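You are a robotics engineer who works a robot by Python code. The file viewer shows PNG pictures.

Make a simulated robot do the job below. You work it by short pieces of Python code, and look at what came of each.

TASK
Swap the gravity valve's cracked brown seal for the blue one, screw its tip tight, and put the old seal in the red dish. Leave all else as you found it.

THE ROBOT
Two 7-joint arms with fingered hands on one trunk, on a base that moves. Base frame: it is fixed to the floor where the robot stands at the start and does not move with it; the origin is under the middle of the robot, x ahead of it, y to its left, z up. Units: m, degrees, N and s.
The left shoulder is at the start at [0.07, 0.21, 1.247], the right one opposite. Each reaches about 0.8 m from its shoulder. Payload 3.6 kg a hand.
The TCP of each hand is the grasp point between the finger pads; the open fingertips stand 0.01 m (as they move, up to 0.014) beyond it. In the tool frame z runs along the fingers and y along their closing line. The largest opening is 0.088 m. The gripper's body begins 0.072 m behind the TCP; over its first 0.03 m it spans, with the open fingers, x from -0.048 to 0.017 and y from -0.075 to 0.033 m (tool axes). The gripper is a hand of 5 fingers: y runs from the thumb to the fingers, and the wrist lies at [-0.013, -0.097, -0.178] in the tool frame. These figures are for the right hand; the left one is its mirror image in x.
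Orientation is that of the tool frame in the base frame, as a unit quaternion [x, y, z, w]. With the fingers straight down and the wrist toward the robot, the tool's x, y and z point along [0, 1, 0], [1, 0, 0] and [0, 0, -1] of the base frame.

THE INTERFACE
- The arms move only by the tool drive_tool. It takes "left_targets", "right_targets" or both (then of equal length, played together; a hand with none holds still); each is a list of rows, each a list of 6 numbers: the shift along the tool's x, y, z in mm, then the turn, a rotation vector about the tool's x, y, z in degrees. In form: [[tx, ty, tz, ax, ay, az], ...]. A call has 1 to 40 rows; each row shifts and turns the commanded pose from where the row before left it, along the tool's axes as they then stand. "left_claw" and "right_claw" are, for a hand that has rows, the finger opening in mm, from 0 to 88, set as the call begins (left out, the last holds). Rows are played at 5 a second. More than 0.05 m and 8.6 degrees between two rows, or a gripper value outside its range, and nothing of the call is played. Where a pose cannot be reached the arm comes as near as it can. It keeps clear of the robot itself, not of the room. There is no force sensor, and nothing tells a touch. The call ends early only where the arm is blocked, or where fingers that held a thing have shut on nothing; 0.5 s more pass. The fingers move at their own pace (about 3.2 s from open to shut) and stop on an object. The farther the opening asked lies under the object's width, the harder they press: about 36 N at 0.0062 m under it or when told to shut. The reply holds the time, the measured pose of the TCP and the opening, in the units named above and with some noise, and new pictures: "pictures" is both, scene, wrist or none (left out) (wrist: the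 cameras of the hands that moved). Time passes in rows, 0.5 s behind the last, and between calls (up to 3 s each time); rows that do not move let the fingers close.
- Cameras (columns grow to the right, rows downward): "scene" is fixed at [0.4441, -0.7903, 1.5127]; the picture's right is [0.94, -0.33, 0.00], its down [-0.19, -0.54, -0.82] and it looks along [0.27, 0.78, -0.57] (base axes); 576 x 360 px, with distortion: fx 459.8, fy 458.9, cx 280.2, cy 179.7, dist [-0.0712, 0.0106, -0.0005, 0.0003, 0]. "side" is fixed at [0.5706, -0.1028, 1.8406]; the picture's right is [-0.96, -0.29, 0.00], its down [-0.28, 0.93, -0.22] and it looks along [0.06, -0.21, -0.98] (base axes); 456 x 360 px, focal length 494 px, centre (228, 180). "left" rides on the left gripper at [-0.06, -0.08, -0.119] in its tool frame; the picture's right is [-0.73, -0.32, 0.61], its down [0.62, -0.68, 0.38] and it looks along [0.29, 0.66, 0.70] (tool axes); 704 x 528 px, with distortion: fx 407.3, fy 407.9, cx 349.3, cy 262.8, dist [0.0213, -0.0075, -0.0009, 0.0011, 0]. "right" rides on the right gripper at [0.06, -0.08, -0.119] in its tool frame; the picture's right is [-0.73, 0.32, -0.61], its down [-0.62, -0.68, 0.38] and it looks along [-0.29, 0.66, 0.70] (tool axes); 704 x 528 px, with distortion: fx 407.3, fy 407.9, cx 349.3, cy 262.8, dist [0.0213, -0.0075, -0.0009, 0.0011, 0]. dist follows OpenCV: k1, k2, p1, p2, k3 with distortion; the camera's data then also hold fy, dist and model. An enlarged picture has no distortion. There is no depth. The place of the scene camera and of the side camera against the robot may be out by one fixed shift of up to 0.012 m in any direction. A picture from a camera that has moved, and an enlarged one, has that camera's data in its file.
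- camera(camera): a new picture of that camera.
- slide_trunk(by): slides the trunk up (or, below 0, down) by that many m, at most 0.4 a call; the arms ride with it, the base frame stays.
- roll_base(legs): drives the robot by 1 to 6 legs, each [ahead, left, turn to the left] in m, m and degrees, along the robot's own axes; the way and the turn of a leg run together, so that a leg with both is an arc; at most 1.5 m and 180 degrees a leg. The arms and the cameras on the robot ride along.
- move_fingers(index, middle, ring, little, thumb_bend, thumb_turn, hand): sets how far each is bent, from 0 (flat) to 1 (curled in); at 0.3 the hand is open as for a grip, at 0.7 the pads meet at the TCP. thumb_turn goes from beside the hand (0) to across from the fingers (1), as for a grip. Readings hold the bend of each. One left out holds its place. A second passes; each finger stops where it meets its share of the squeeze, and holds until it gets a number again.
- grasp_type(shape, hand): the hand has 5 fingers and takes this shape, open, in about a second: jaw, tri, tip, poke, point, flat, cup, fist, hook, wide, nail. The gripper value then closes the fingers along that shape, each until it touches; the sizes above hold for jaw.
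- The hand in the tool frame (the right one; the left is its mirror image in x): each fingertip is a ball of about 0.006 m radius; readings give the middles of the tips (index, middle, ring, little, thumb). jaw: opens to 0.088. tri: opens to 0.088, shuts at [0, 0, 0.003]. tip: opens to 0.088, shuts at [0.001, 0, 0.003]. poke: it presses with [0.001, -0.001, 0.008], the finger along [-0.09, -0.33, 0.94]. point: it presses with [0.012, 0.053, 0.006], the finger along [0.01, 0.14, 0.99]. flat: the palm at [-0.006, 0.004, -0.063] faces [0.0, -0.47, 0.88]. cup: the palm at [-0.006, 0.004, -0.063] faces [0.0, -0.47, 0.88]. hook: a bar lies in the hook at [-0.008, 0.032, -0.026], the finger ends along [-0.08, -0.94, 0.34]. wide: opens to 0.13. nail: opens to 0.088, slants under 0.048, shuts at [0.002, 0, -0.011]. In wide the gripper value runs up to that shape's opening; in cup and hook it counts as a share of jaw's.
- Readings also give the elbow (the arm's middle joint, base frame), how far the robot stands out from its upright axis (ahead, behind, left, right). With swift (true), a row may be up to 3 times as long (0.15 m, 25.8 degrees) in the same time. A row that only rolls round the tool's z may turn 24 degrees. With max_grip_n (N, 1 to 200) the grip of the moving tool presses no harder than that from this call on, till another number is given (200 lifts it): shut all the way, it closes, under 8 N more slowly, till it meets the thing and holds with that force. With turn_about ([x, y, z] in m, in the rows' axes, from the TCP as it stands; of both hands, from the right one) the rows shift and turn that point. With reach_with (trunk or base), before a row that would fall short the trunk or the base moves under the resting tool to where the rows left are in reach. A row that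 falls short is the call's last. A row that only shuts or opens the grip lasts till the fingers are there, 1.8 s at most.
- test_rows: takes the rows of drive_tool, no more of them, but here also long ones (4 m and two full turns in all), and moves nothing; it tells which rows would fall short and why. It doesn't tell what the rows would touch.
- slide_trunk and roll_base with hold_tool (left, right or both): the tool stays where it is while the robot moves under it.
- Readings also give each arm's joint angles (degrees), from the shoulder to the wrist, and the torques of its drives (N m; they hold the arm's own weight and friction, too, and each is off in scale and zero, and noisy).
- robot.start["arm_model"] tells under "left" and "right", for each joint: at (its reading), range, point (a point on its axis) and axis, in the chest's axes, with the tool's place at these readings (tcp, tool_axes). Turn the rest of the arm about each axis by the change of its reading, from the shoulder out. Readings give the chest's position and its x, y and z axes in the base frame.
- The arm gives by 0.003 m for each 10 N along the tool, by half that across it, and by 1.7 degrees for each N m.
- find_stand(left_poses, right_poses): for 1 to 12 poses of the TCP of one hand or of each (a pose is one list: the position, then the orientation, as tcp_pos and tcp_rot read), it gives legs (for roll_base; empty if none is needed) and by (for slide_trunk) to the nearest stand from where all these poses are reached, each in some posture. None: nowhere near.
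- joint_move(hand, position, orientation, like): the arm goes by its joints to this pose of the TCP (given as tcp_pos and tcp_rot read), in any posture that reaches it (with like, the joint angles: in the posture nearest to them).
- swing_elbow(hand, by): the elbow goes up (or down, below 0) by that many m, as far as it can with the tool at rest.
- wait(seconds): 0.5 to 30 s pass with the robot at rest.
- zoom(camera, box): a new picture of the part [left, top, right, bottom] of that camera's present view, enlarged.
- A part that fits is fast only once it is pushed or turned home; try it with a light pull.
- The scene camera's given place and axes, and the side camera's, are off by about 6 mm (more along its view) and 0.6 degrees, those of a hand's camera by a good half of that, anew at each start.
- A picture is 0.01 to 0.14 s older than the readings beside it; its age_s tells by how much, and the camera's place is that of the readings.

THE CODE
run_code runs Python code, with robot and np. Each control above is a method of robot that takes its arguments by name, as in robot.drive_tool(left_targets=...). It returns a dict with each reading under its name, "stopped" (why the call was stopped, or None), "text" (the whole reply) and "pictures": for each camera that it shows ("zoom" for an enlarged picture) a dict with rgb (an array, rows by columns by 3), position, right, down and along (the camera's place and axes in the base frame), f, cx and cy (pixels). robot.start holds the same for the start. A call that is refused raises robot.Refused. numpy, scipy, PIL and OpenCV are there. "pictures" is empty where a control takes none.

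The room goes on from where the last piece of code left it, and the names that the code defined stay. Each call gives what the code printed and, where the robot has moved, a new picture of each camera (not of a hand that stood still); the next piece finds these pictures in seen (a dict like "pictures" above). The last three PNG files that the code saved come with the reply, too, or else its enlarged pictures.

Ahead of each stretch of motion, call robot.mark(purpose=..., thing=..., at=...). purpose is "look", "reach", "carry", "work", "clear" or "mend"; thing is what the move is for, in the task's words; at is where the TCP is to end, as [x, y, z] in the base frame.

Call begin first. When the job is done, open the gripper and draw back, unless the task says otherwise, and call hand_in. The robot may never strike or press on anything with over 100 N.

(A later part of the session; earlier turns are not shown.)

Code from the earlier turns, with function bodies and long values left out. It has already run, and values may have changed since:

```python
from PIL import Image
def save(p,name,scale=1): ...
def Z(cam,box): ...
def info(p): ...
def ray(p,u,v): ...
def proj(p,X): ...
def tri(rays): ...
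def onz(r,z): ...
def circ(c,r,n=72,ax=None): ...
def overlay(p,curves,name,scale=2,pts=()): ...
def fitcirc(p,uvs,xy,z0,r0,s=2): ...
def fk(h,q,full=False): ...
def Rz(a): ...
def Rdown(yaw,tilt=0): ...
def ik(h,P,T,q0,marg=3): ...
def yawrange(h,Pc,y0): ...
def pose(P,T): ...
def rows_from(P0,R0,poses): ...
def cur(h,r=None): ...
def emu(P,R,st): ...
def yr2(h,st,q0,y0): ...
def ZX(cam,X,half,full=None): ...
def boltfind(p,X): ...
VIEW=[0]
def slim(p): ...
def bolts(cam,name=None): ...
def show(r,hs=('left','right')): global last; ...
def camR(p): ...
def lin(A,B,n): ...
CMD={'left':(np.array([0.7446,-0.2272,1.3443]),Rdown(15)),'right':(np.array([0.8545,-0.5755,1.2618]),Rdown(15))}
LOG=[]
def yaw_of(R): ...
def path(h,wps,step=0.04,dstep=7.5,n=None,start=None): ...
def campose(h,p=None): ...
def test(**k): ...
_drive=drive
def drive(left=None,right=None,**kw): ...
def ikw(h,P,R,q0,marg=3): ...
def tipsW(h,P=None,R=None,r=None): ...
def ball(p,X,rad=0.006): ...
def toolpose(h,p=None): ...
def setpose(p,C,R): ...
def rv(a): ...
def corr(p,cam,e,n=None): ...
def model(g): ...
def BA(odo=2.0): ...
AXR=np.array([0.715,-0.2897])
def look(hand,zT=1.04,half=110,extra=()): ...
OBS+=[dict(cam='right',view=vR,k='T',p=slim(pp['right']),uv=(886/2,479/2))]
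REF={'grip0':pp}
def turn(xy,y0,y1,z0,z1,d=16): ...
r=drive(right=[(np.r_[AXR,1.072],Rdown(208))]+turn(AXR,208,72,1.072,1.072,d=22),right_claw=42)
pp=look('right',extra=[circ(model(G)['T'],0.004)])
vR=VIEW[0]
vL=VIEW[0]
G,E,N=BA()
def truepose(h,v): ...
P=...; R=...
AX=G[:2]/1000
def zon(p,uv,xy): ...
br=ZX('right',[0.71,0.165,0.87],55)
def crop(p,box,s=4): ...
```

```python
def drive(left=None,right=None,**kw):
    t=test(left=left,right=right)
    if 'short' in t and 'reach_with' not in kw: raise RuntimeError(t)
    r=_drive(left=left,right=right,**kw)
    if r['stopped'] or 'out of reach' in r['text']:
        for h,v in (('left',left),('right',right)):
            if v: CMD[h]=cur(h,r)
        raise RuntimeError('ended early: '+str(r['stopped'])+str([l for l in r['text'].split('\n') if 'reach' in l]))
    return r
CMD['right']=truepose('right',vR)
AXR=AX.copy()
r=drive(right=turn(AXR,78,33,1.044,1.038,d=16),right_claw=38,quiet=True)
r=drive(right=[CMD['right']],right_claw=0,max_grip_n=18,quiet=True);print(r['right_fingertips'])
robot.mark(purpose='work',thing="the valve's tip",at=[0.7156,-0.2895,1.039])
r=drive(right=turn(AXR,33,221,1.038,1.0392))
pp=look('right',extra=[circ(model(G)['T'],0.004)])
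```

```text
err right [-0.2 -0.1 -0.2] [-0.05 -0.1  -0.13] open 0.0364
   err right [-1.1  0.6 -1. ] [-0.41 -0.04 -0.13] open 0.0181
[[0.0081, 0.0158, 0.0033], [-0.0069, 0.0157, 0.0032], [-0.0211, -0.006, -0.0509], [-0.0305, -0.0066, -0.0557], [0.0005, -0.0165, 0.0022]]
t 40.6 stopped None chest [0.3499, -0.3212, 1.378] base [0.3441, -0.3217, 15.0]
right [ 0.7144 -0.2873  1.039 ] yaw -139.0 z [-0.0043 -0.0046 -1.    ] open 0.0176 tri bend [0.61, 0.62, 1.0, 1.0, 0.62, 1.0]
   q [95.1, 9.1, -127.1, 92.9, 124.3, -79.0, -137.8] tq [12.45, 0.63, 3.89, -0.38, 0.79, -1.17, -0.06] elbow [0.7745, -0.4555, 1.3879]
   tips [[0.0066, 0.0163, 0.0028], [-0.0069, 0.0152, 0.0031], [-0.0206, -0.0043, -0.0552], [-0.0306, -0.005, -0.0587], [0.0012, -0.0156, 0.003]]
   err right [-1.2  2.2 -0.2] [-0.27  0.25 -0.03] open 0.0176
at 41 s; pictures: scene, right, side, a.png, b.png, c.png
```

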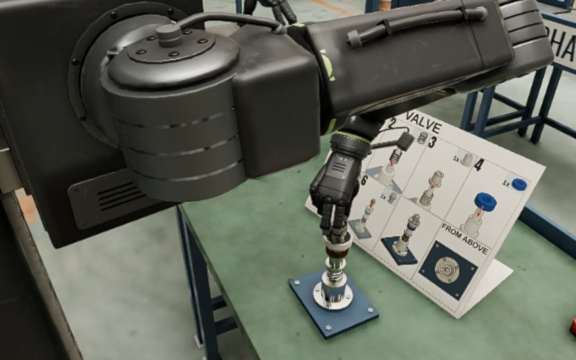

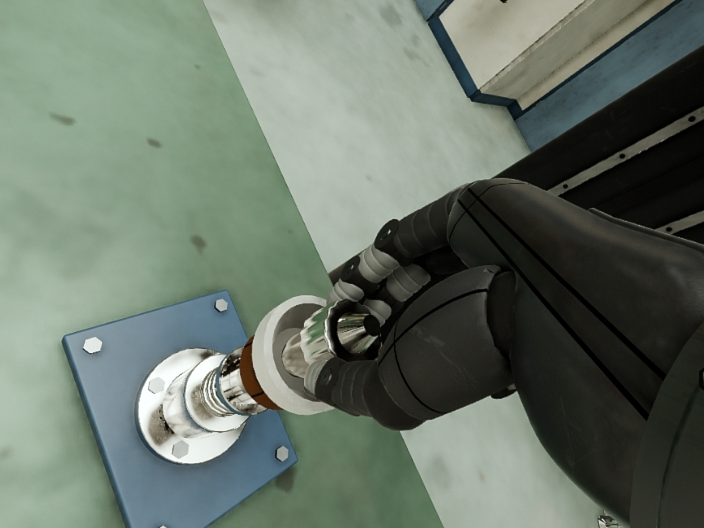

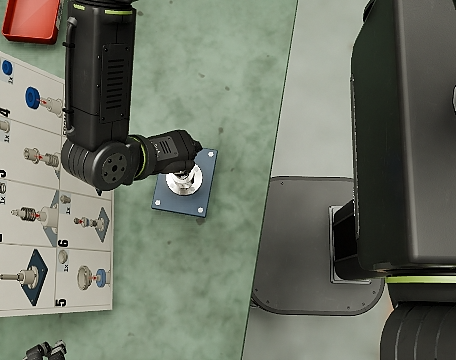

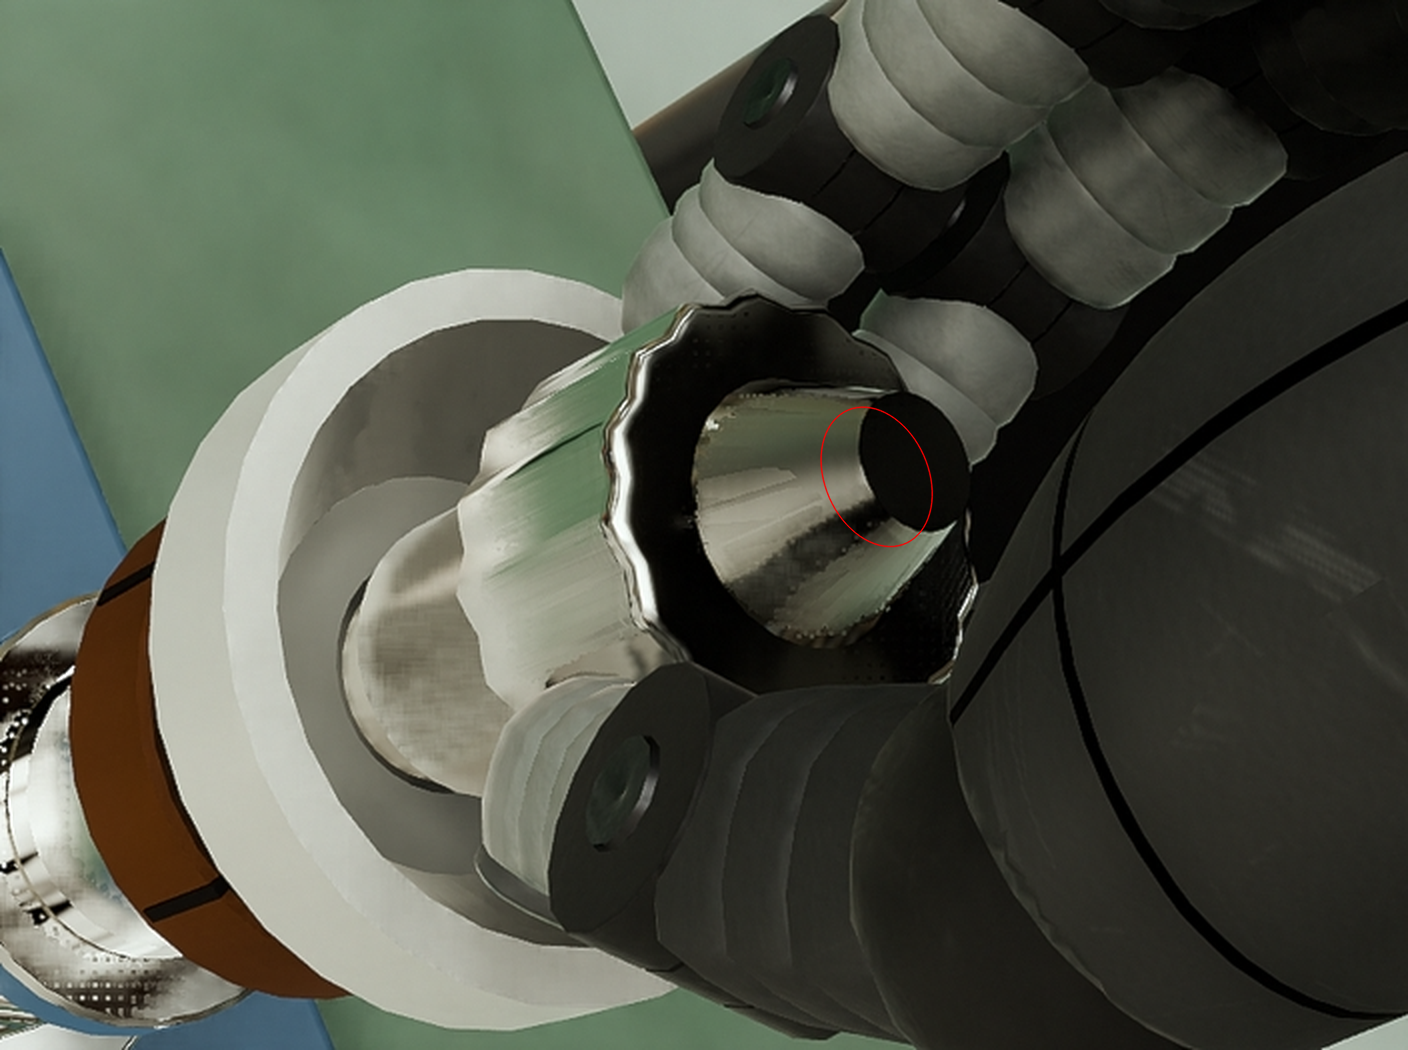

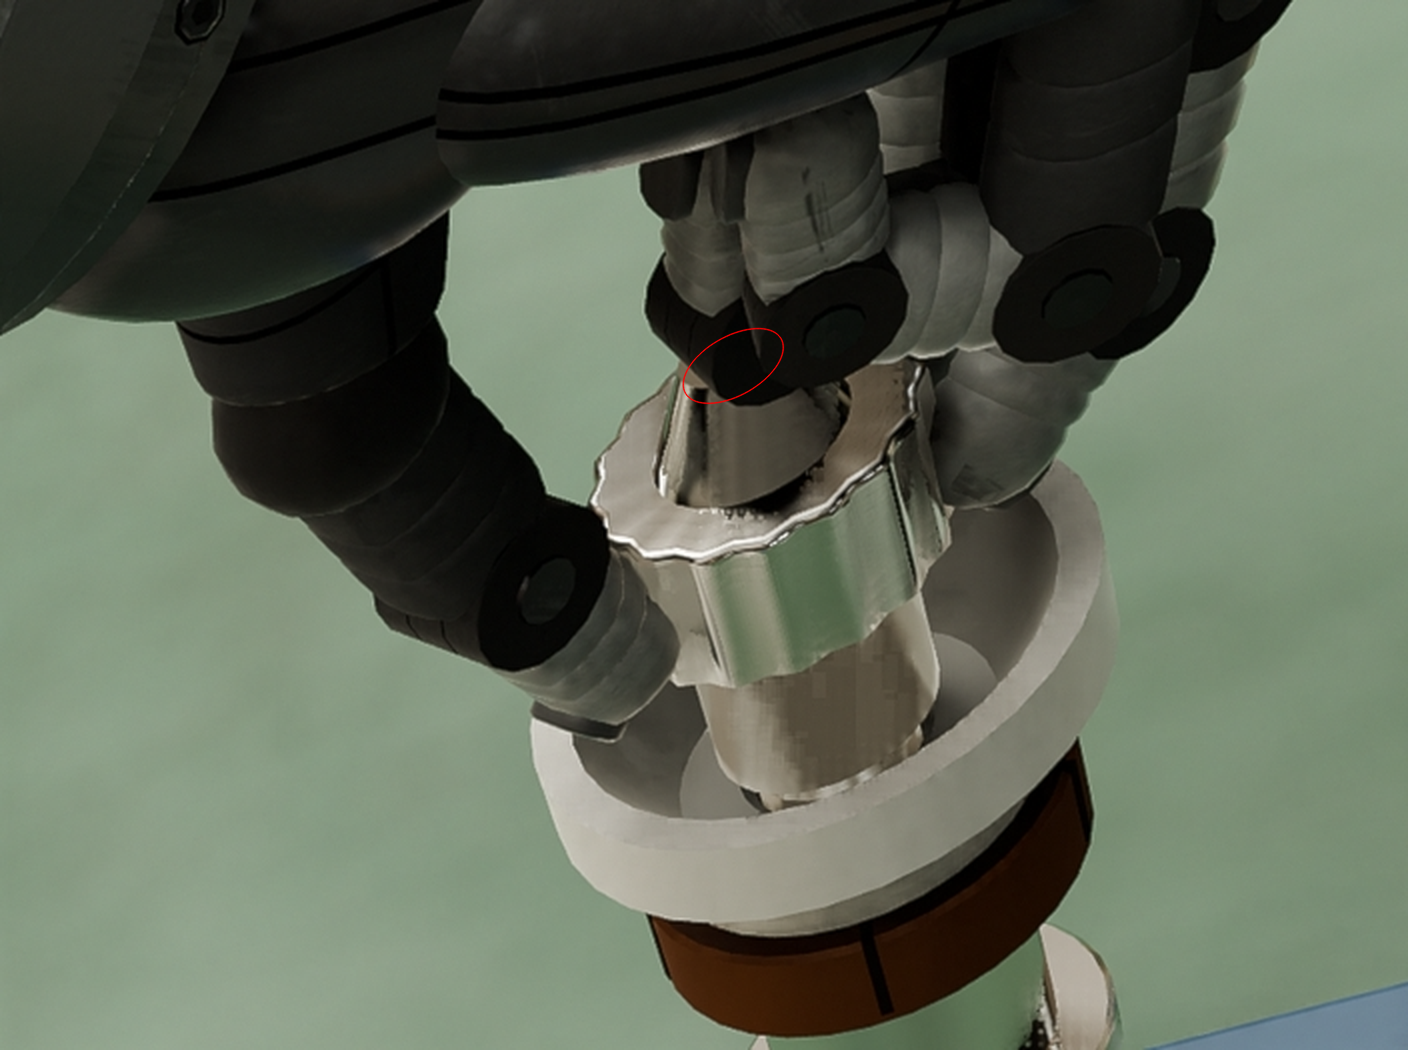

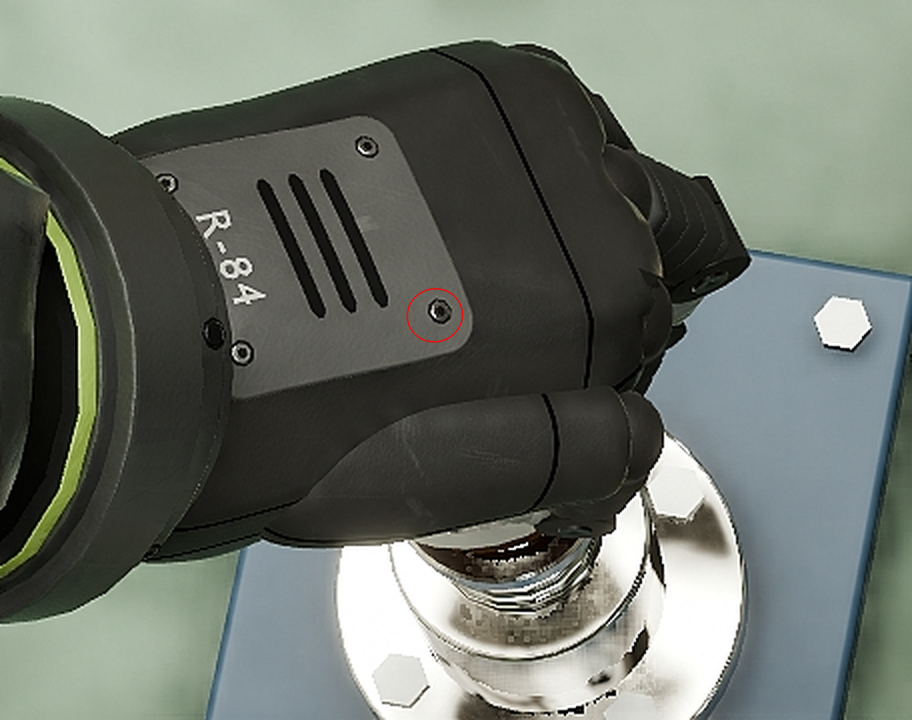

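```python
REF['s3']=pp
r=drive(right=[(np.r_[AXR,1.0403],Rdown(223)),(np.r_[AXR,1.0415],Rdown(225))])
pp=look('right',extra=[circ(model(G)['T'],0.004)])
Image.fromarray(np.hstack([crop(p['left'],(330,150,500,480),3) for p in(REF['grip0'],REF['s3'],pp)])).save('c.png')
```

```text
t 41.4 stopped None chest [0.3519, -0.3191, 1.3777] base [0.3441, -0.3217, 15.0]
right [ 0.7152 -0.2884  1.0388] yaw -135.4 z [-0.0068 -0.0058 -1.    ] open 0.0173 tri bend [0.61, 0.62, 1.0, 1.0, 0.62, 1.0]
   q [95.2, 8.5, -126.9, 93.3, 123.0, -80.2, -139.7] tq [14.43, 0.86, 5.06, -0.55, 1.06, -1.89, 0.1] elbow [0.7695, -0.4511, 1.3877]
   tips [[0.0066, 0.0163, 0.0028], [-0.0069, 0.0152, 0.0031], [-0.0206, -0.0043, -0.0552], [-0.0306, -0.005, -0.0587], [0.0012, -0.0156, 0.003]]
   err right [-0.4  1.1 -2.7] [-0.34  0.39 -0.39] open 0.0173
at 41 s; pictures: scene, right, side, a.png, b.png, c.png
```

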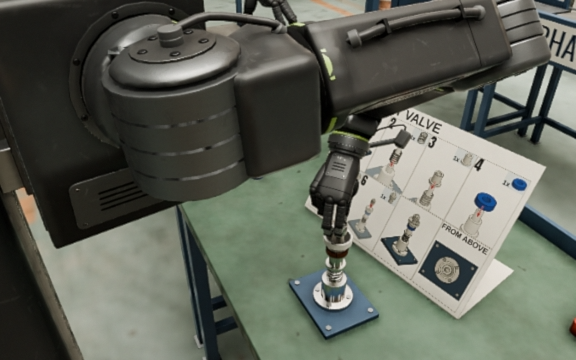

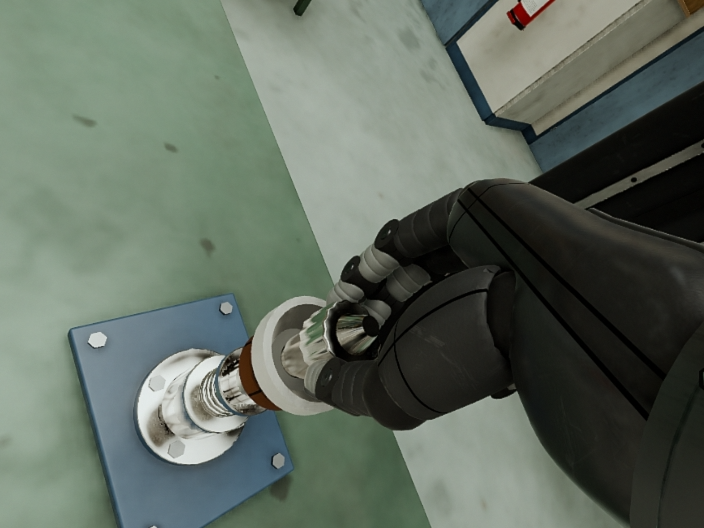

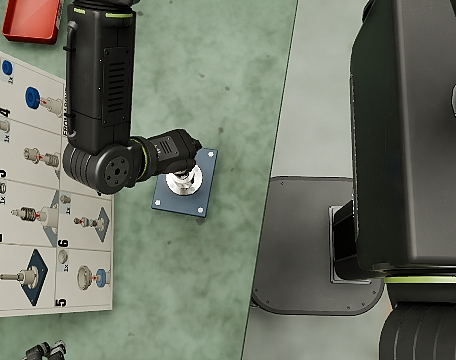

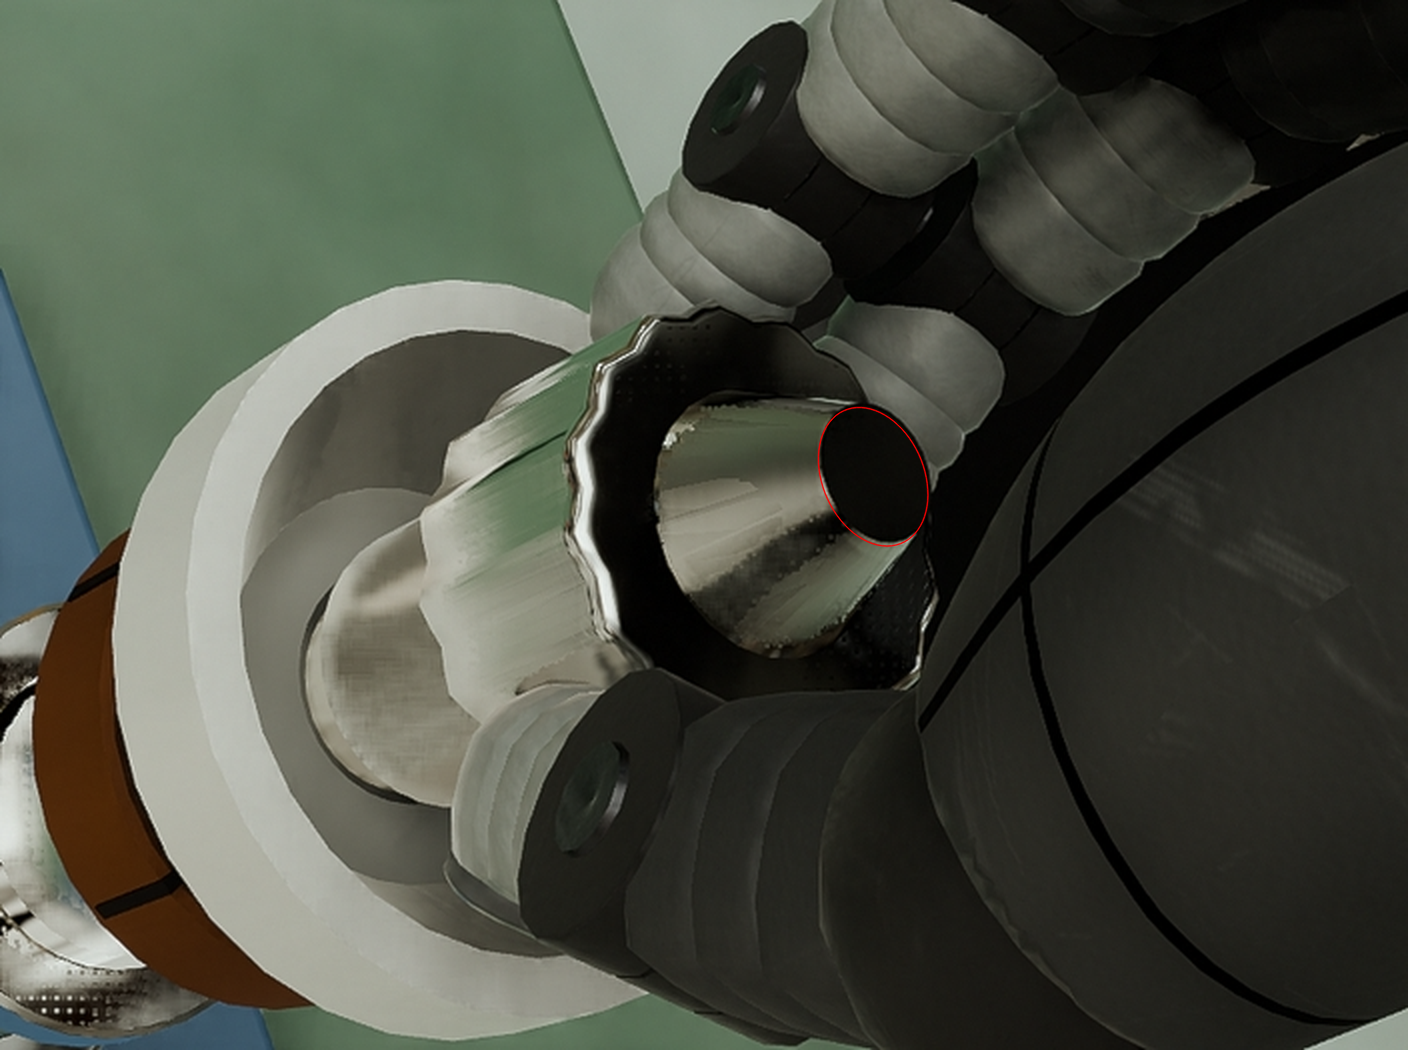

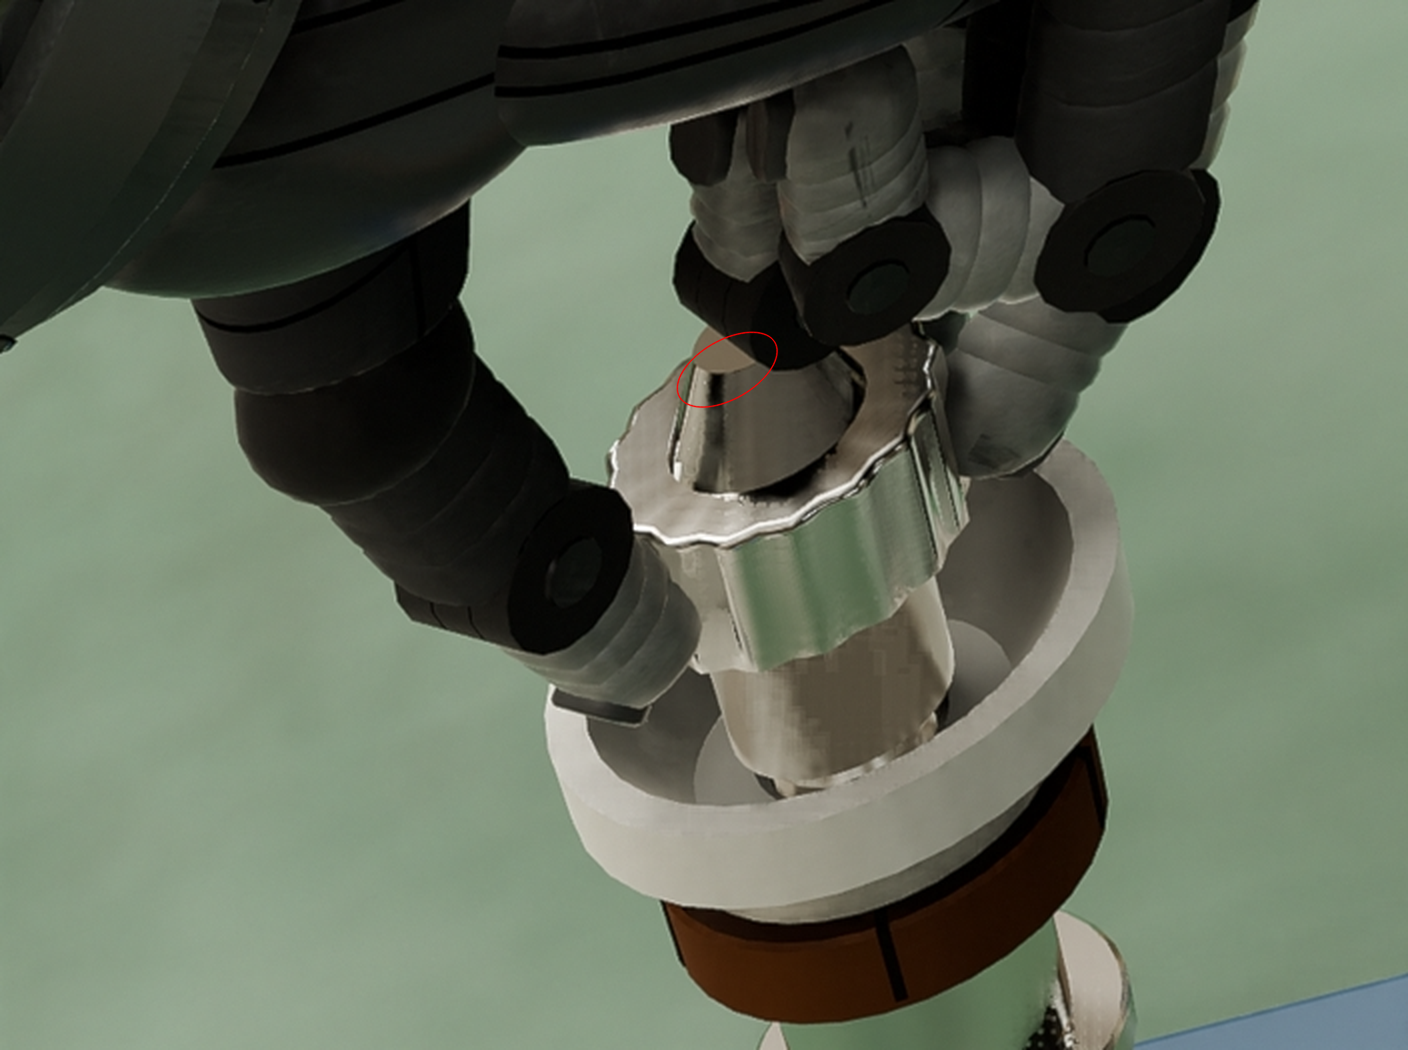

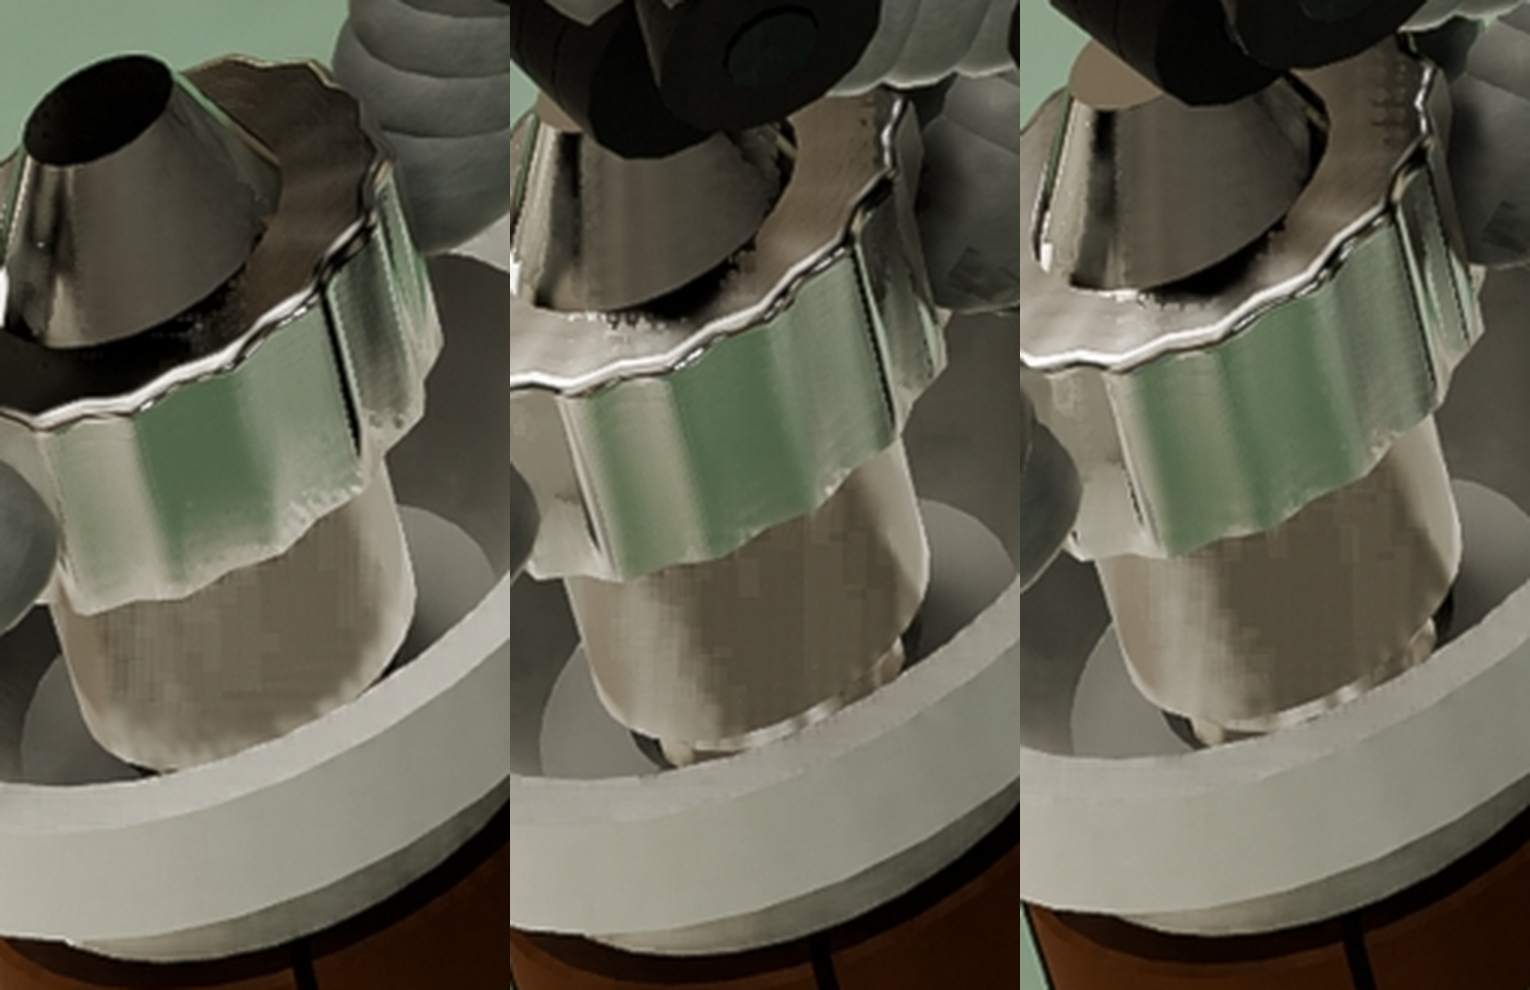

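```python
def unstroke(z0):
    y=yaw_of(CMD['right'][1])%360
    r=drive(right=[CMD['right']]+turn(AXR,y,33,CMD['right'][0][2],z0,d=22),right_claw=36,quiet=True)
    r=drive(right=[CMD['right']],right_claw=0,quiet=True);print(r['right_fingertips'])
    assert r['right_opening']>0.015
    pth=turn(AXR,33,224,z0,z0+0.0009)
    for i,dz in ((-3,.0005),(-2,.0012),(-1,.0018)): pth[i][0][2]+=dz
    r=drive(right=pth)
    pp=look('right',extra=[circ(model(G)['T'],0.004)])
    Image.fromarray(np.hstack([crop(p['left'],(330,130,500,480),3) for p in(REF['grip0'],REF['s3'],pp)])).save('c.png')
    return pp
REF['s4']=unstroke(1.0388)
```

```text
err right [-1.2  0.6  1. ] [-0.11 -0.2  -0.23] open 0.0363
   err right [-2.   0.5  1. ] [-0.16 -0.05 -0.13] open 0.0207
[[0.0077, 0.0159, 0.0028], [-0.0076, 0.0159, 0.0038], [-0.0215, -0.0068, -0.0516], [-0.0293, -0.0062, -0.056], [-0.0004, -0.0174, 0.002]]
t 50.2 stopped None chest [0.3506, -0.3214, 1.3767] base [0.3441, -0.3217, 15.0]
right [ 0.7161 -0.2899  1.0398] yaw -136.2 z [ 0.0008  0.0018 -1.    ] open 0.0173 tri bend [0.62, 0.62, 1.0, 1.0, 0.6, 1.0]
   q [95.2, 9.4, -126.1, 94.0, 122.4, -80.2, -138.7] tq [12.43, 0.24, 5.25, -1.08, 0.8, -0.91, 0.03] elbow [0.7728, -0.4561, 1.384]
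   tips [[0.0085, 0.0149, 0.0034], [-0.0083, 0.0151, 0.0038], [-0.0208, -0.0039, -0.0545], [-0.031, -0.0047, -0.0596], [-0.0004, -0.0174, 0.002]]
   err right [ 0.5 -0.4 -1.7] [ 0.11 -0.04 -0.16] open 0.0173
at 50 s; pictures: scene, side, a.png, b.png, c.png
```

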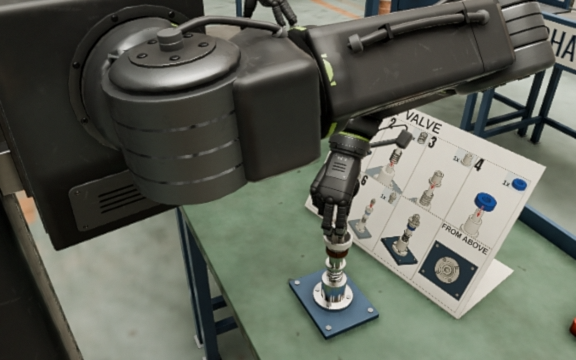

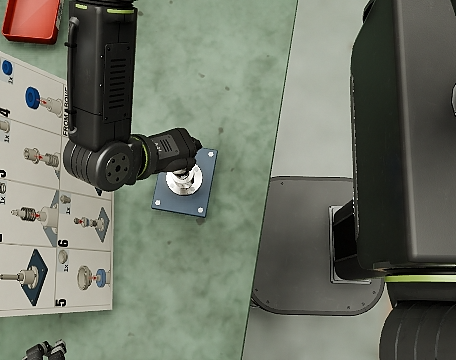

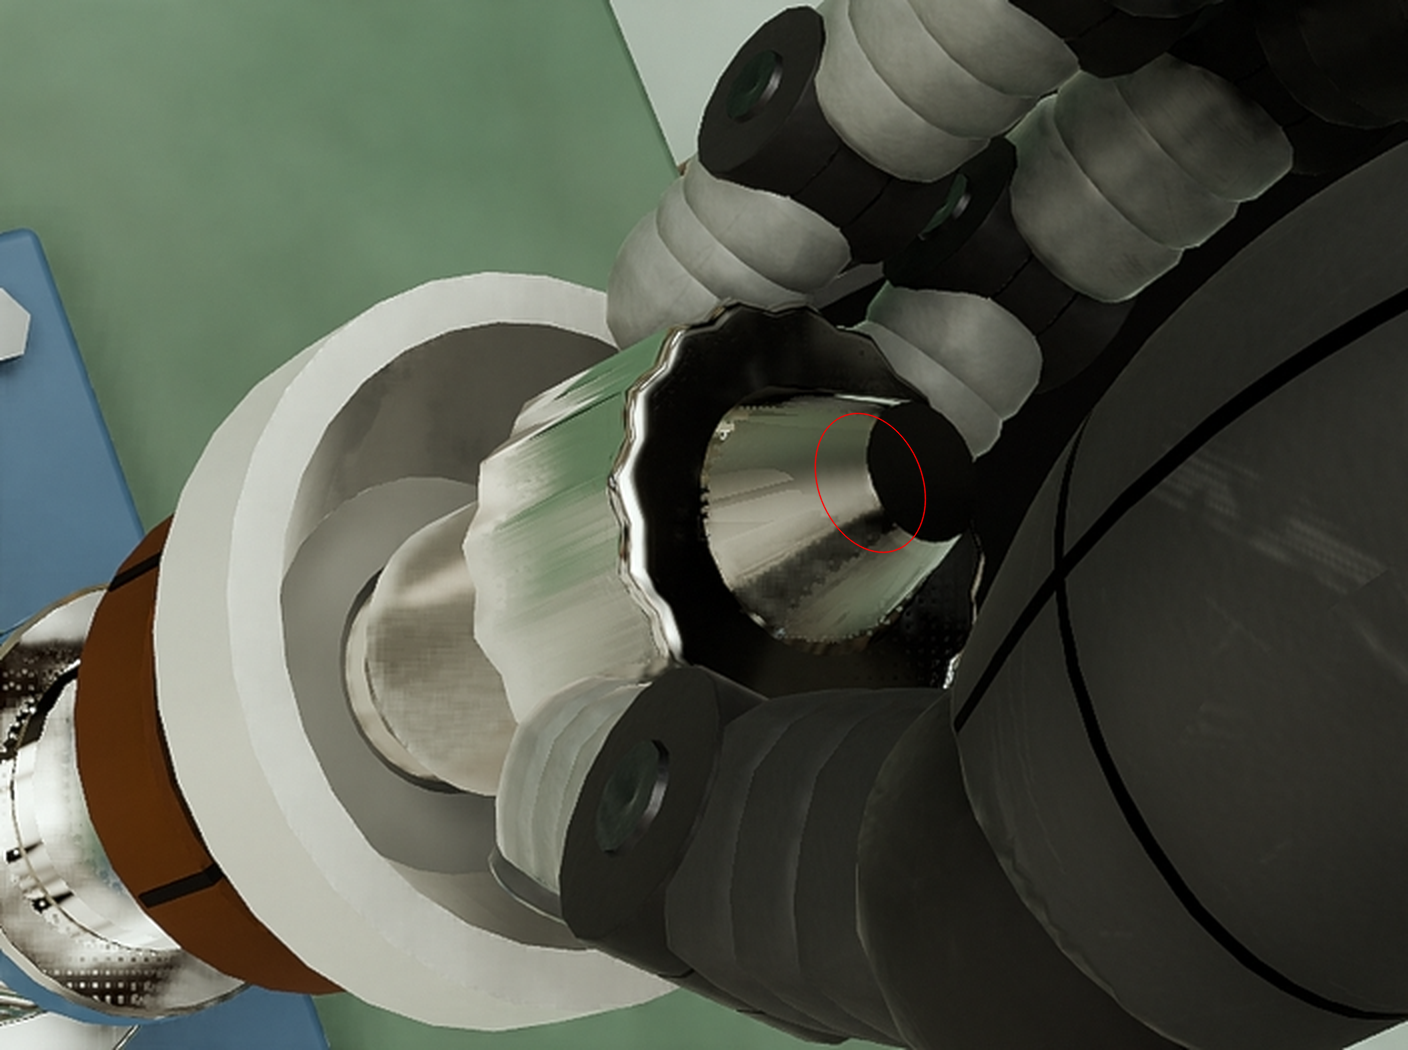

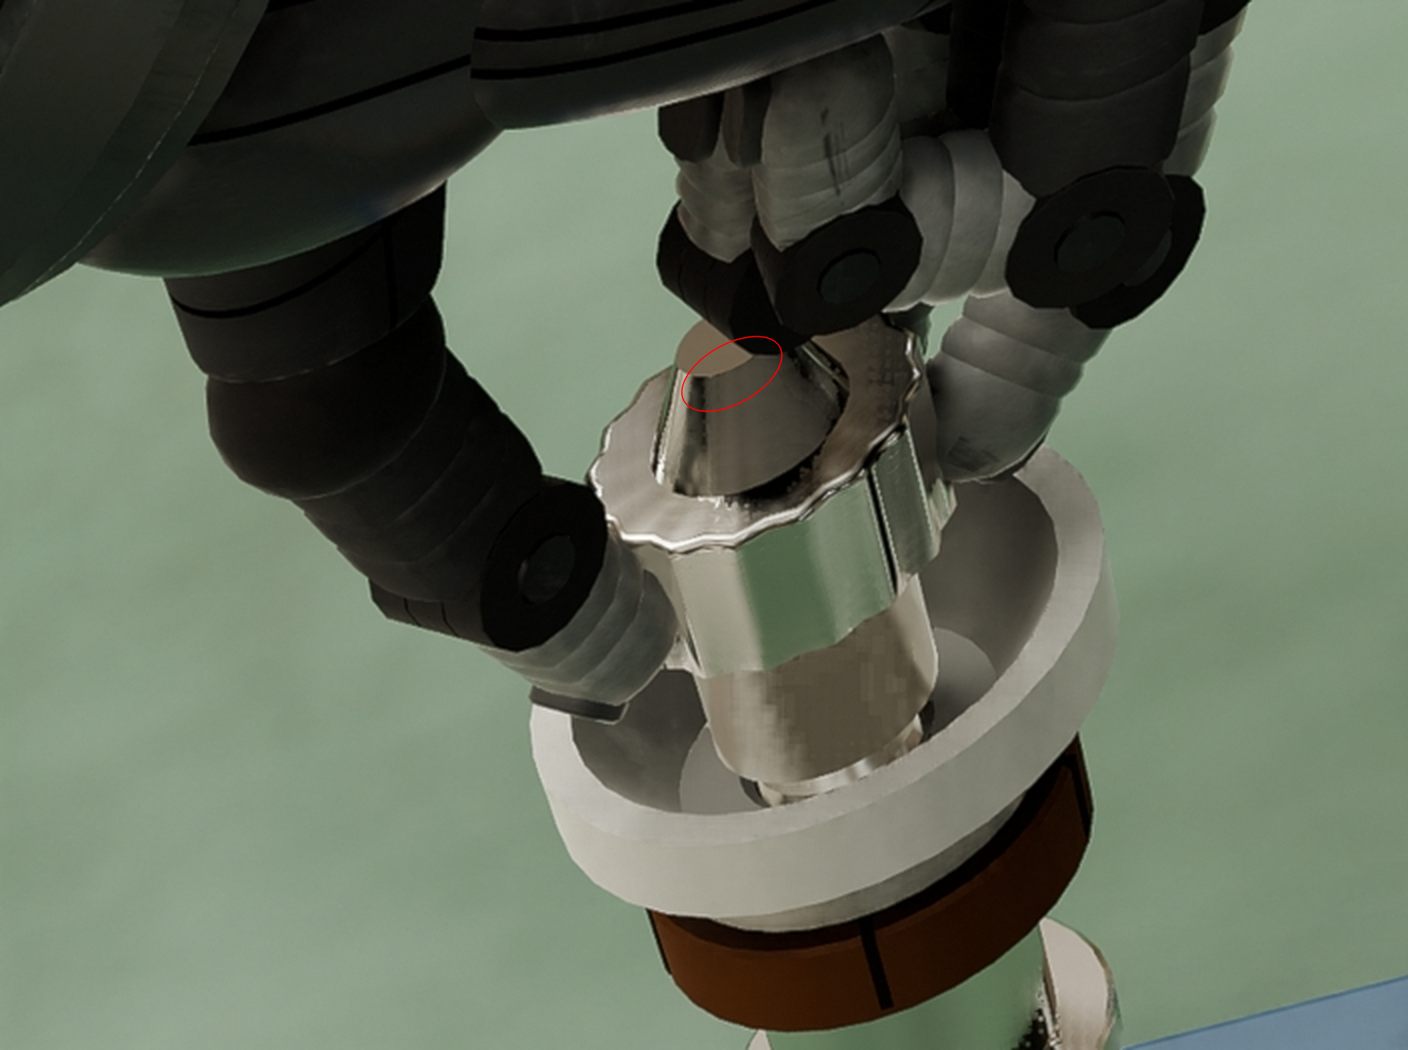

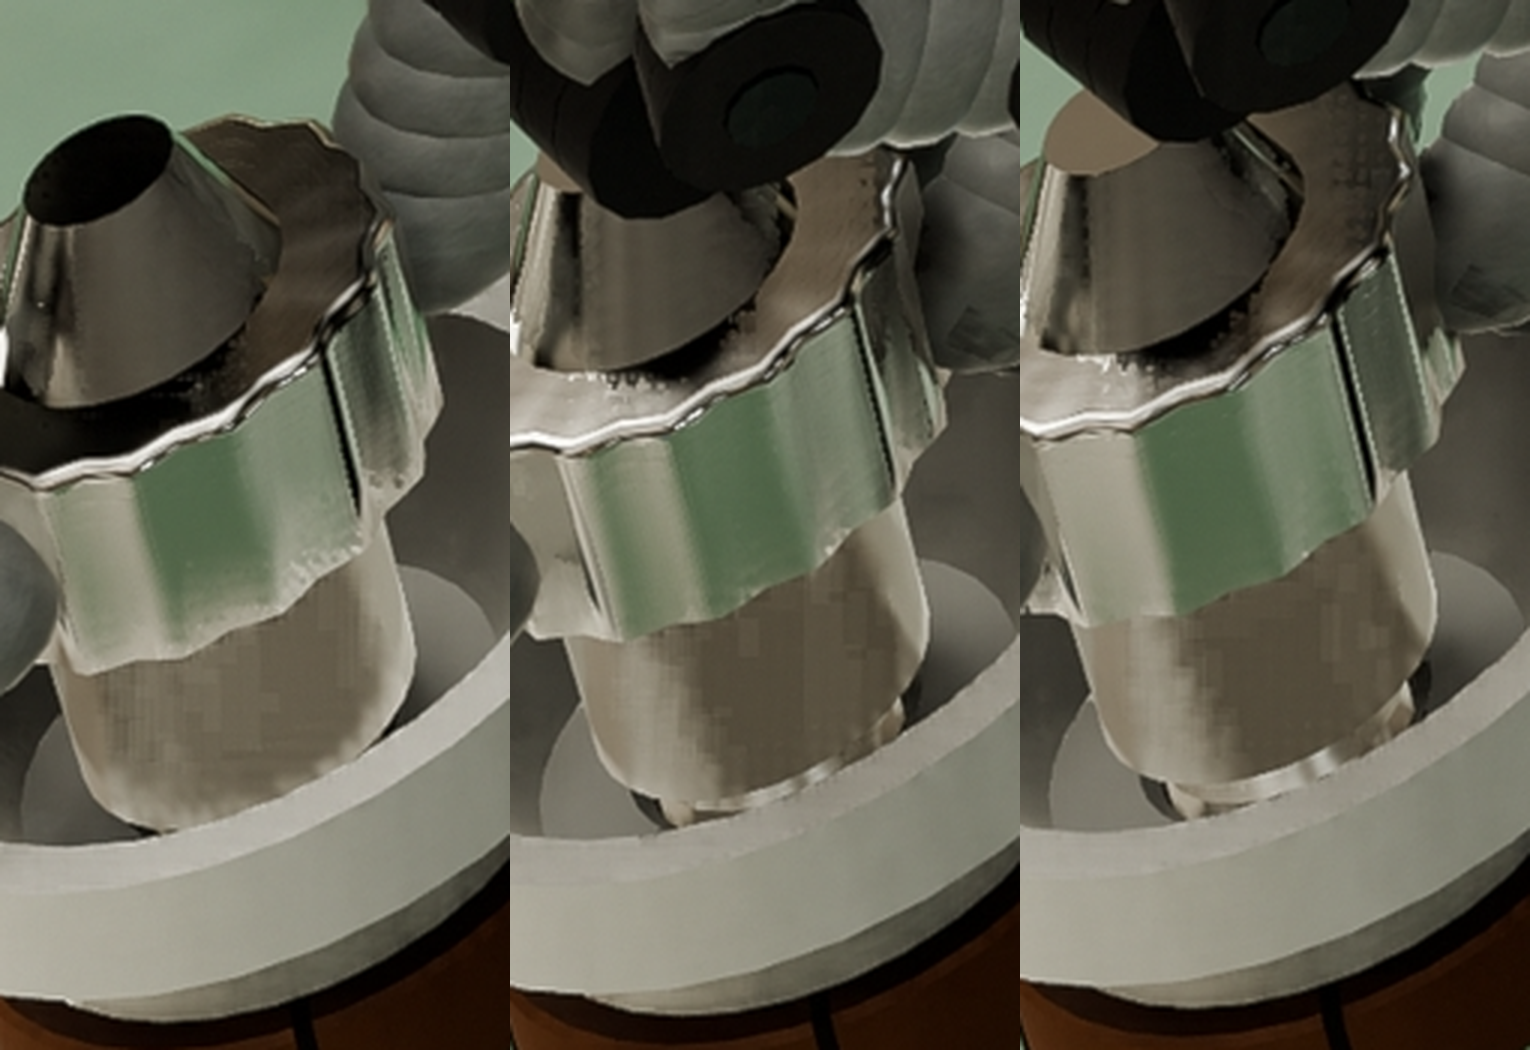

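```python
REF['s5']=unstroke(1.0394)
```

```text
err right [ 0.3 -1.2  2.2] [-0.05 -0.1  -0.23] open 0.0351
   err right [-1.7  0.1  1.5] [-0.11 -0.2   0.03] open 0.0183
[[0.0073, 0.0153, 0.003], [-0.008, 0.0149, 0.0029], [-0.0207, -0.006, -0.0512], [-0.0297, -0.0061, -0.0562], [-0.0007, -0.0155, 0.0019]]
t 59.1 stopped None chest [0.3499, -0.3191, 1.3782] base [0.344, -0.3217, 15.0]
right [ 0.7149 -0.2882  1.0421] yaw -135.8 z [-0.005  -0.0066 -1.    ] open 0.0173 tri bend [0.62, 0.62, 1.0, 1.0, 0.61, 1.0]
   q [95.7, 8.7, -127.1, 93.6, 123.4, -79.9, -139.7] tq [13.38, 1.61, 3.21, -1.93, 0.2, -1.74, 0.12] elbow [0.7715, -0.4534, 1.3903]
   tips [[0.0073, 0.0153, 0.003], [-0.0077, 0.0149, 0.0032], [-0.0212, -0.0049, -0.0537], [-0.0316, -0.0049, -0.0581], [0.0007, -0.0165, 0.0019]]
   err right [-0.7  1.3  0. ] [-0.38  0.28  0.2 ] open 0.0173
at 59 s; pictures: scene, side, a.png, b.png, c.png
```

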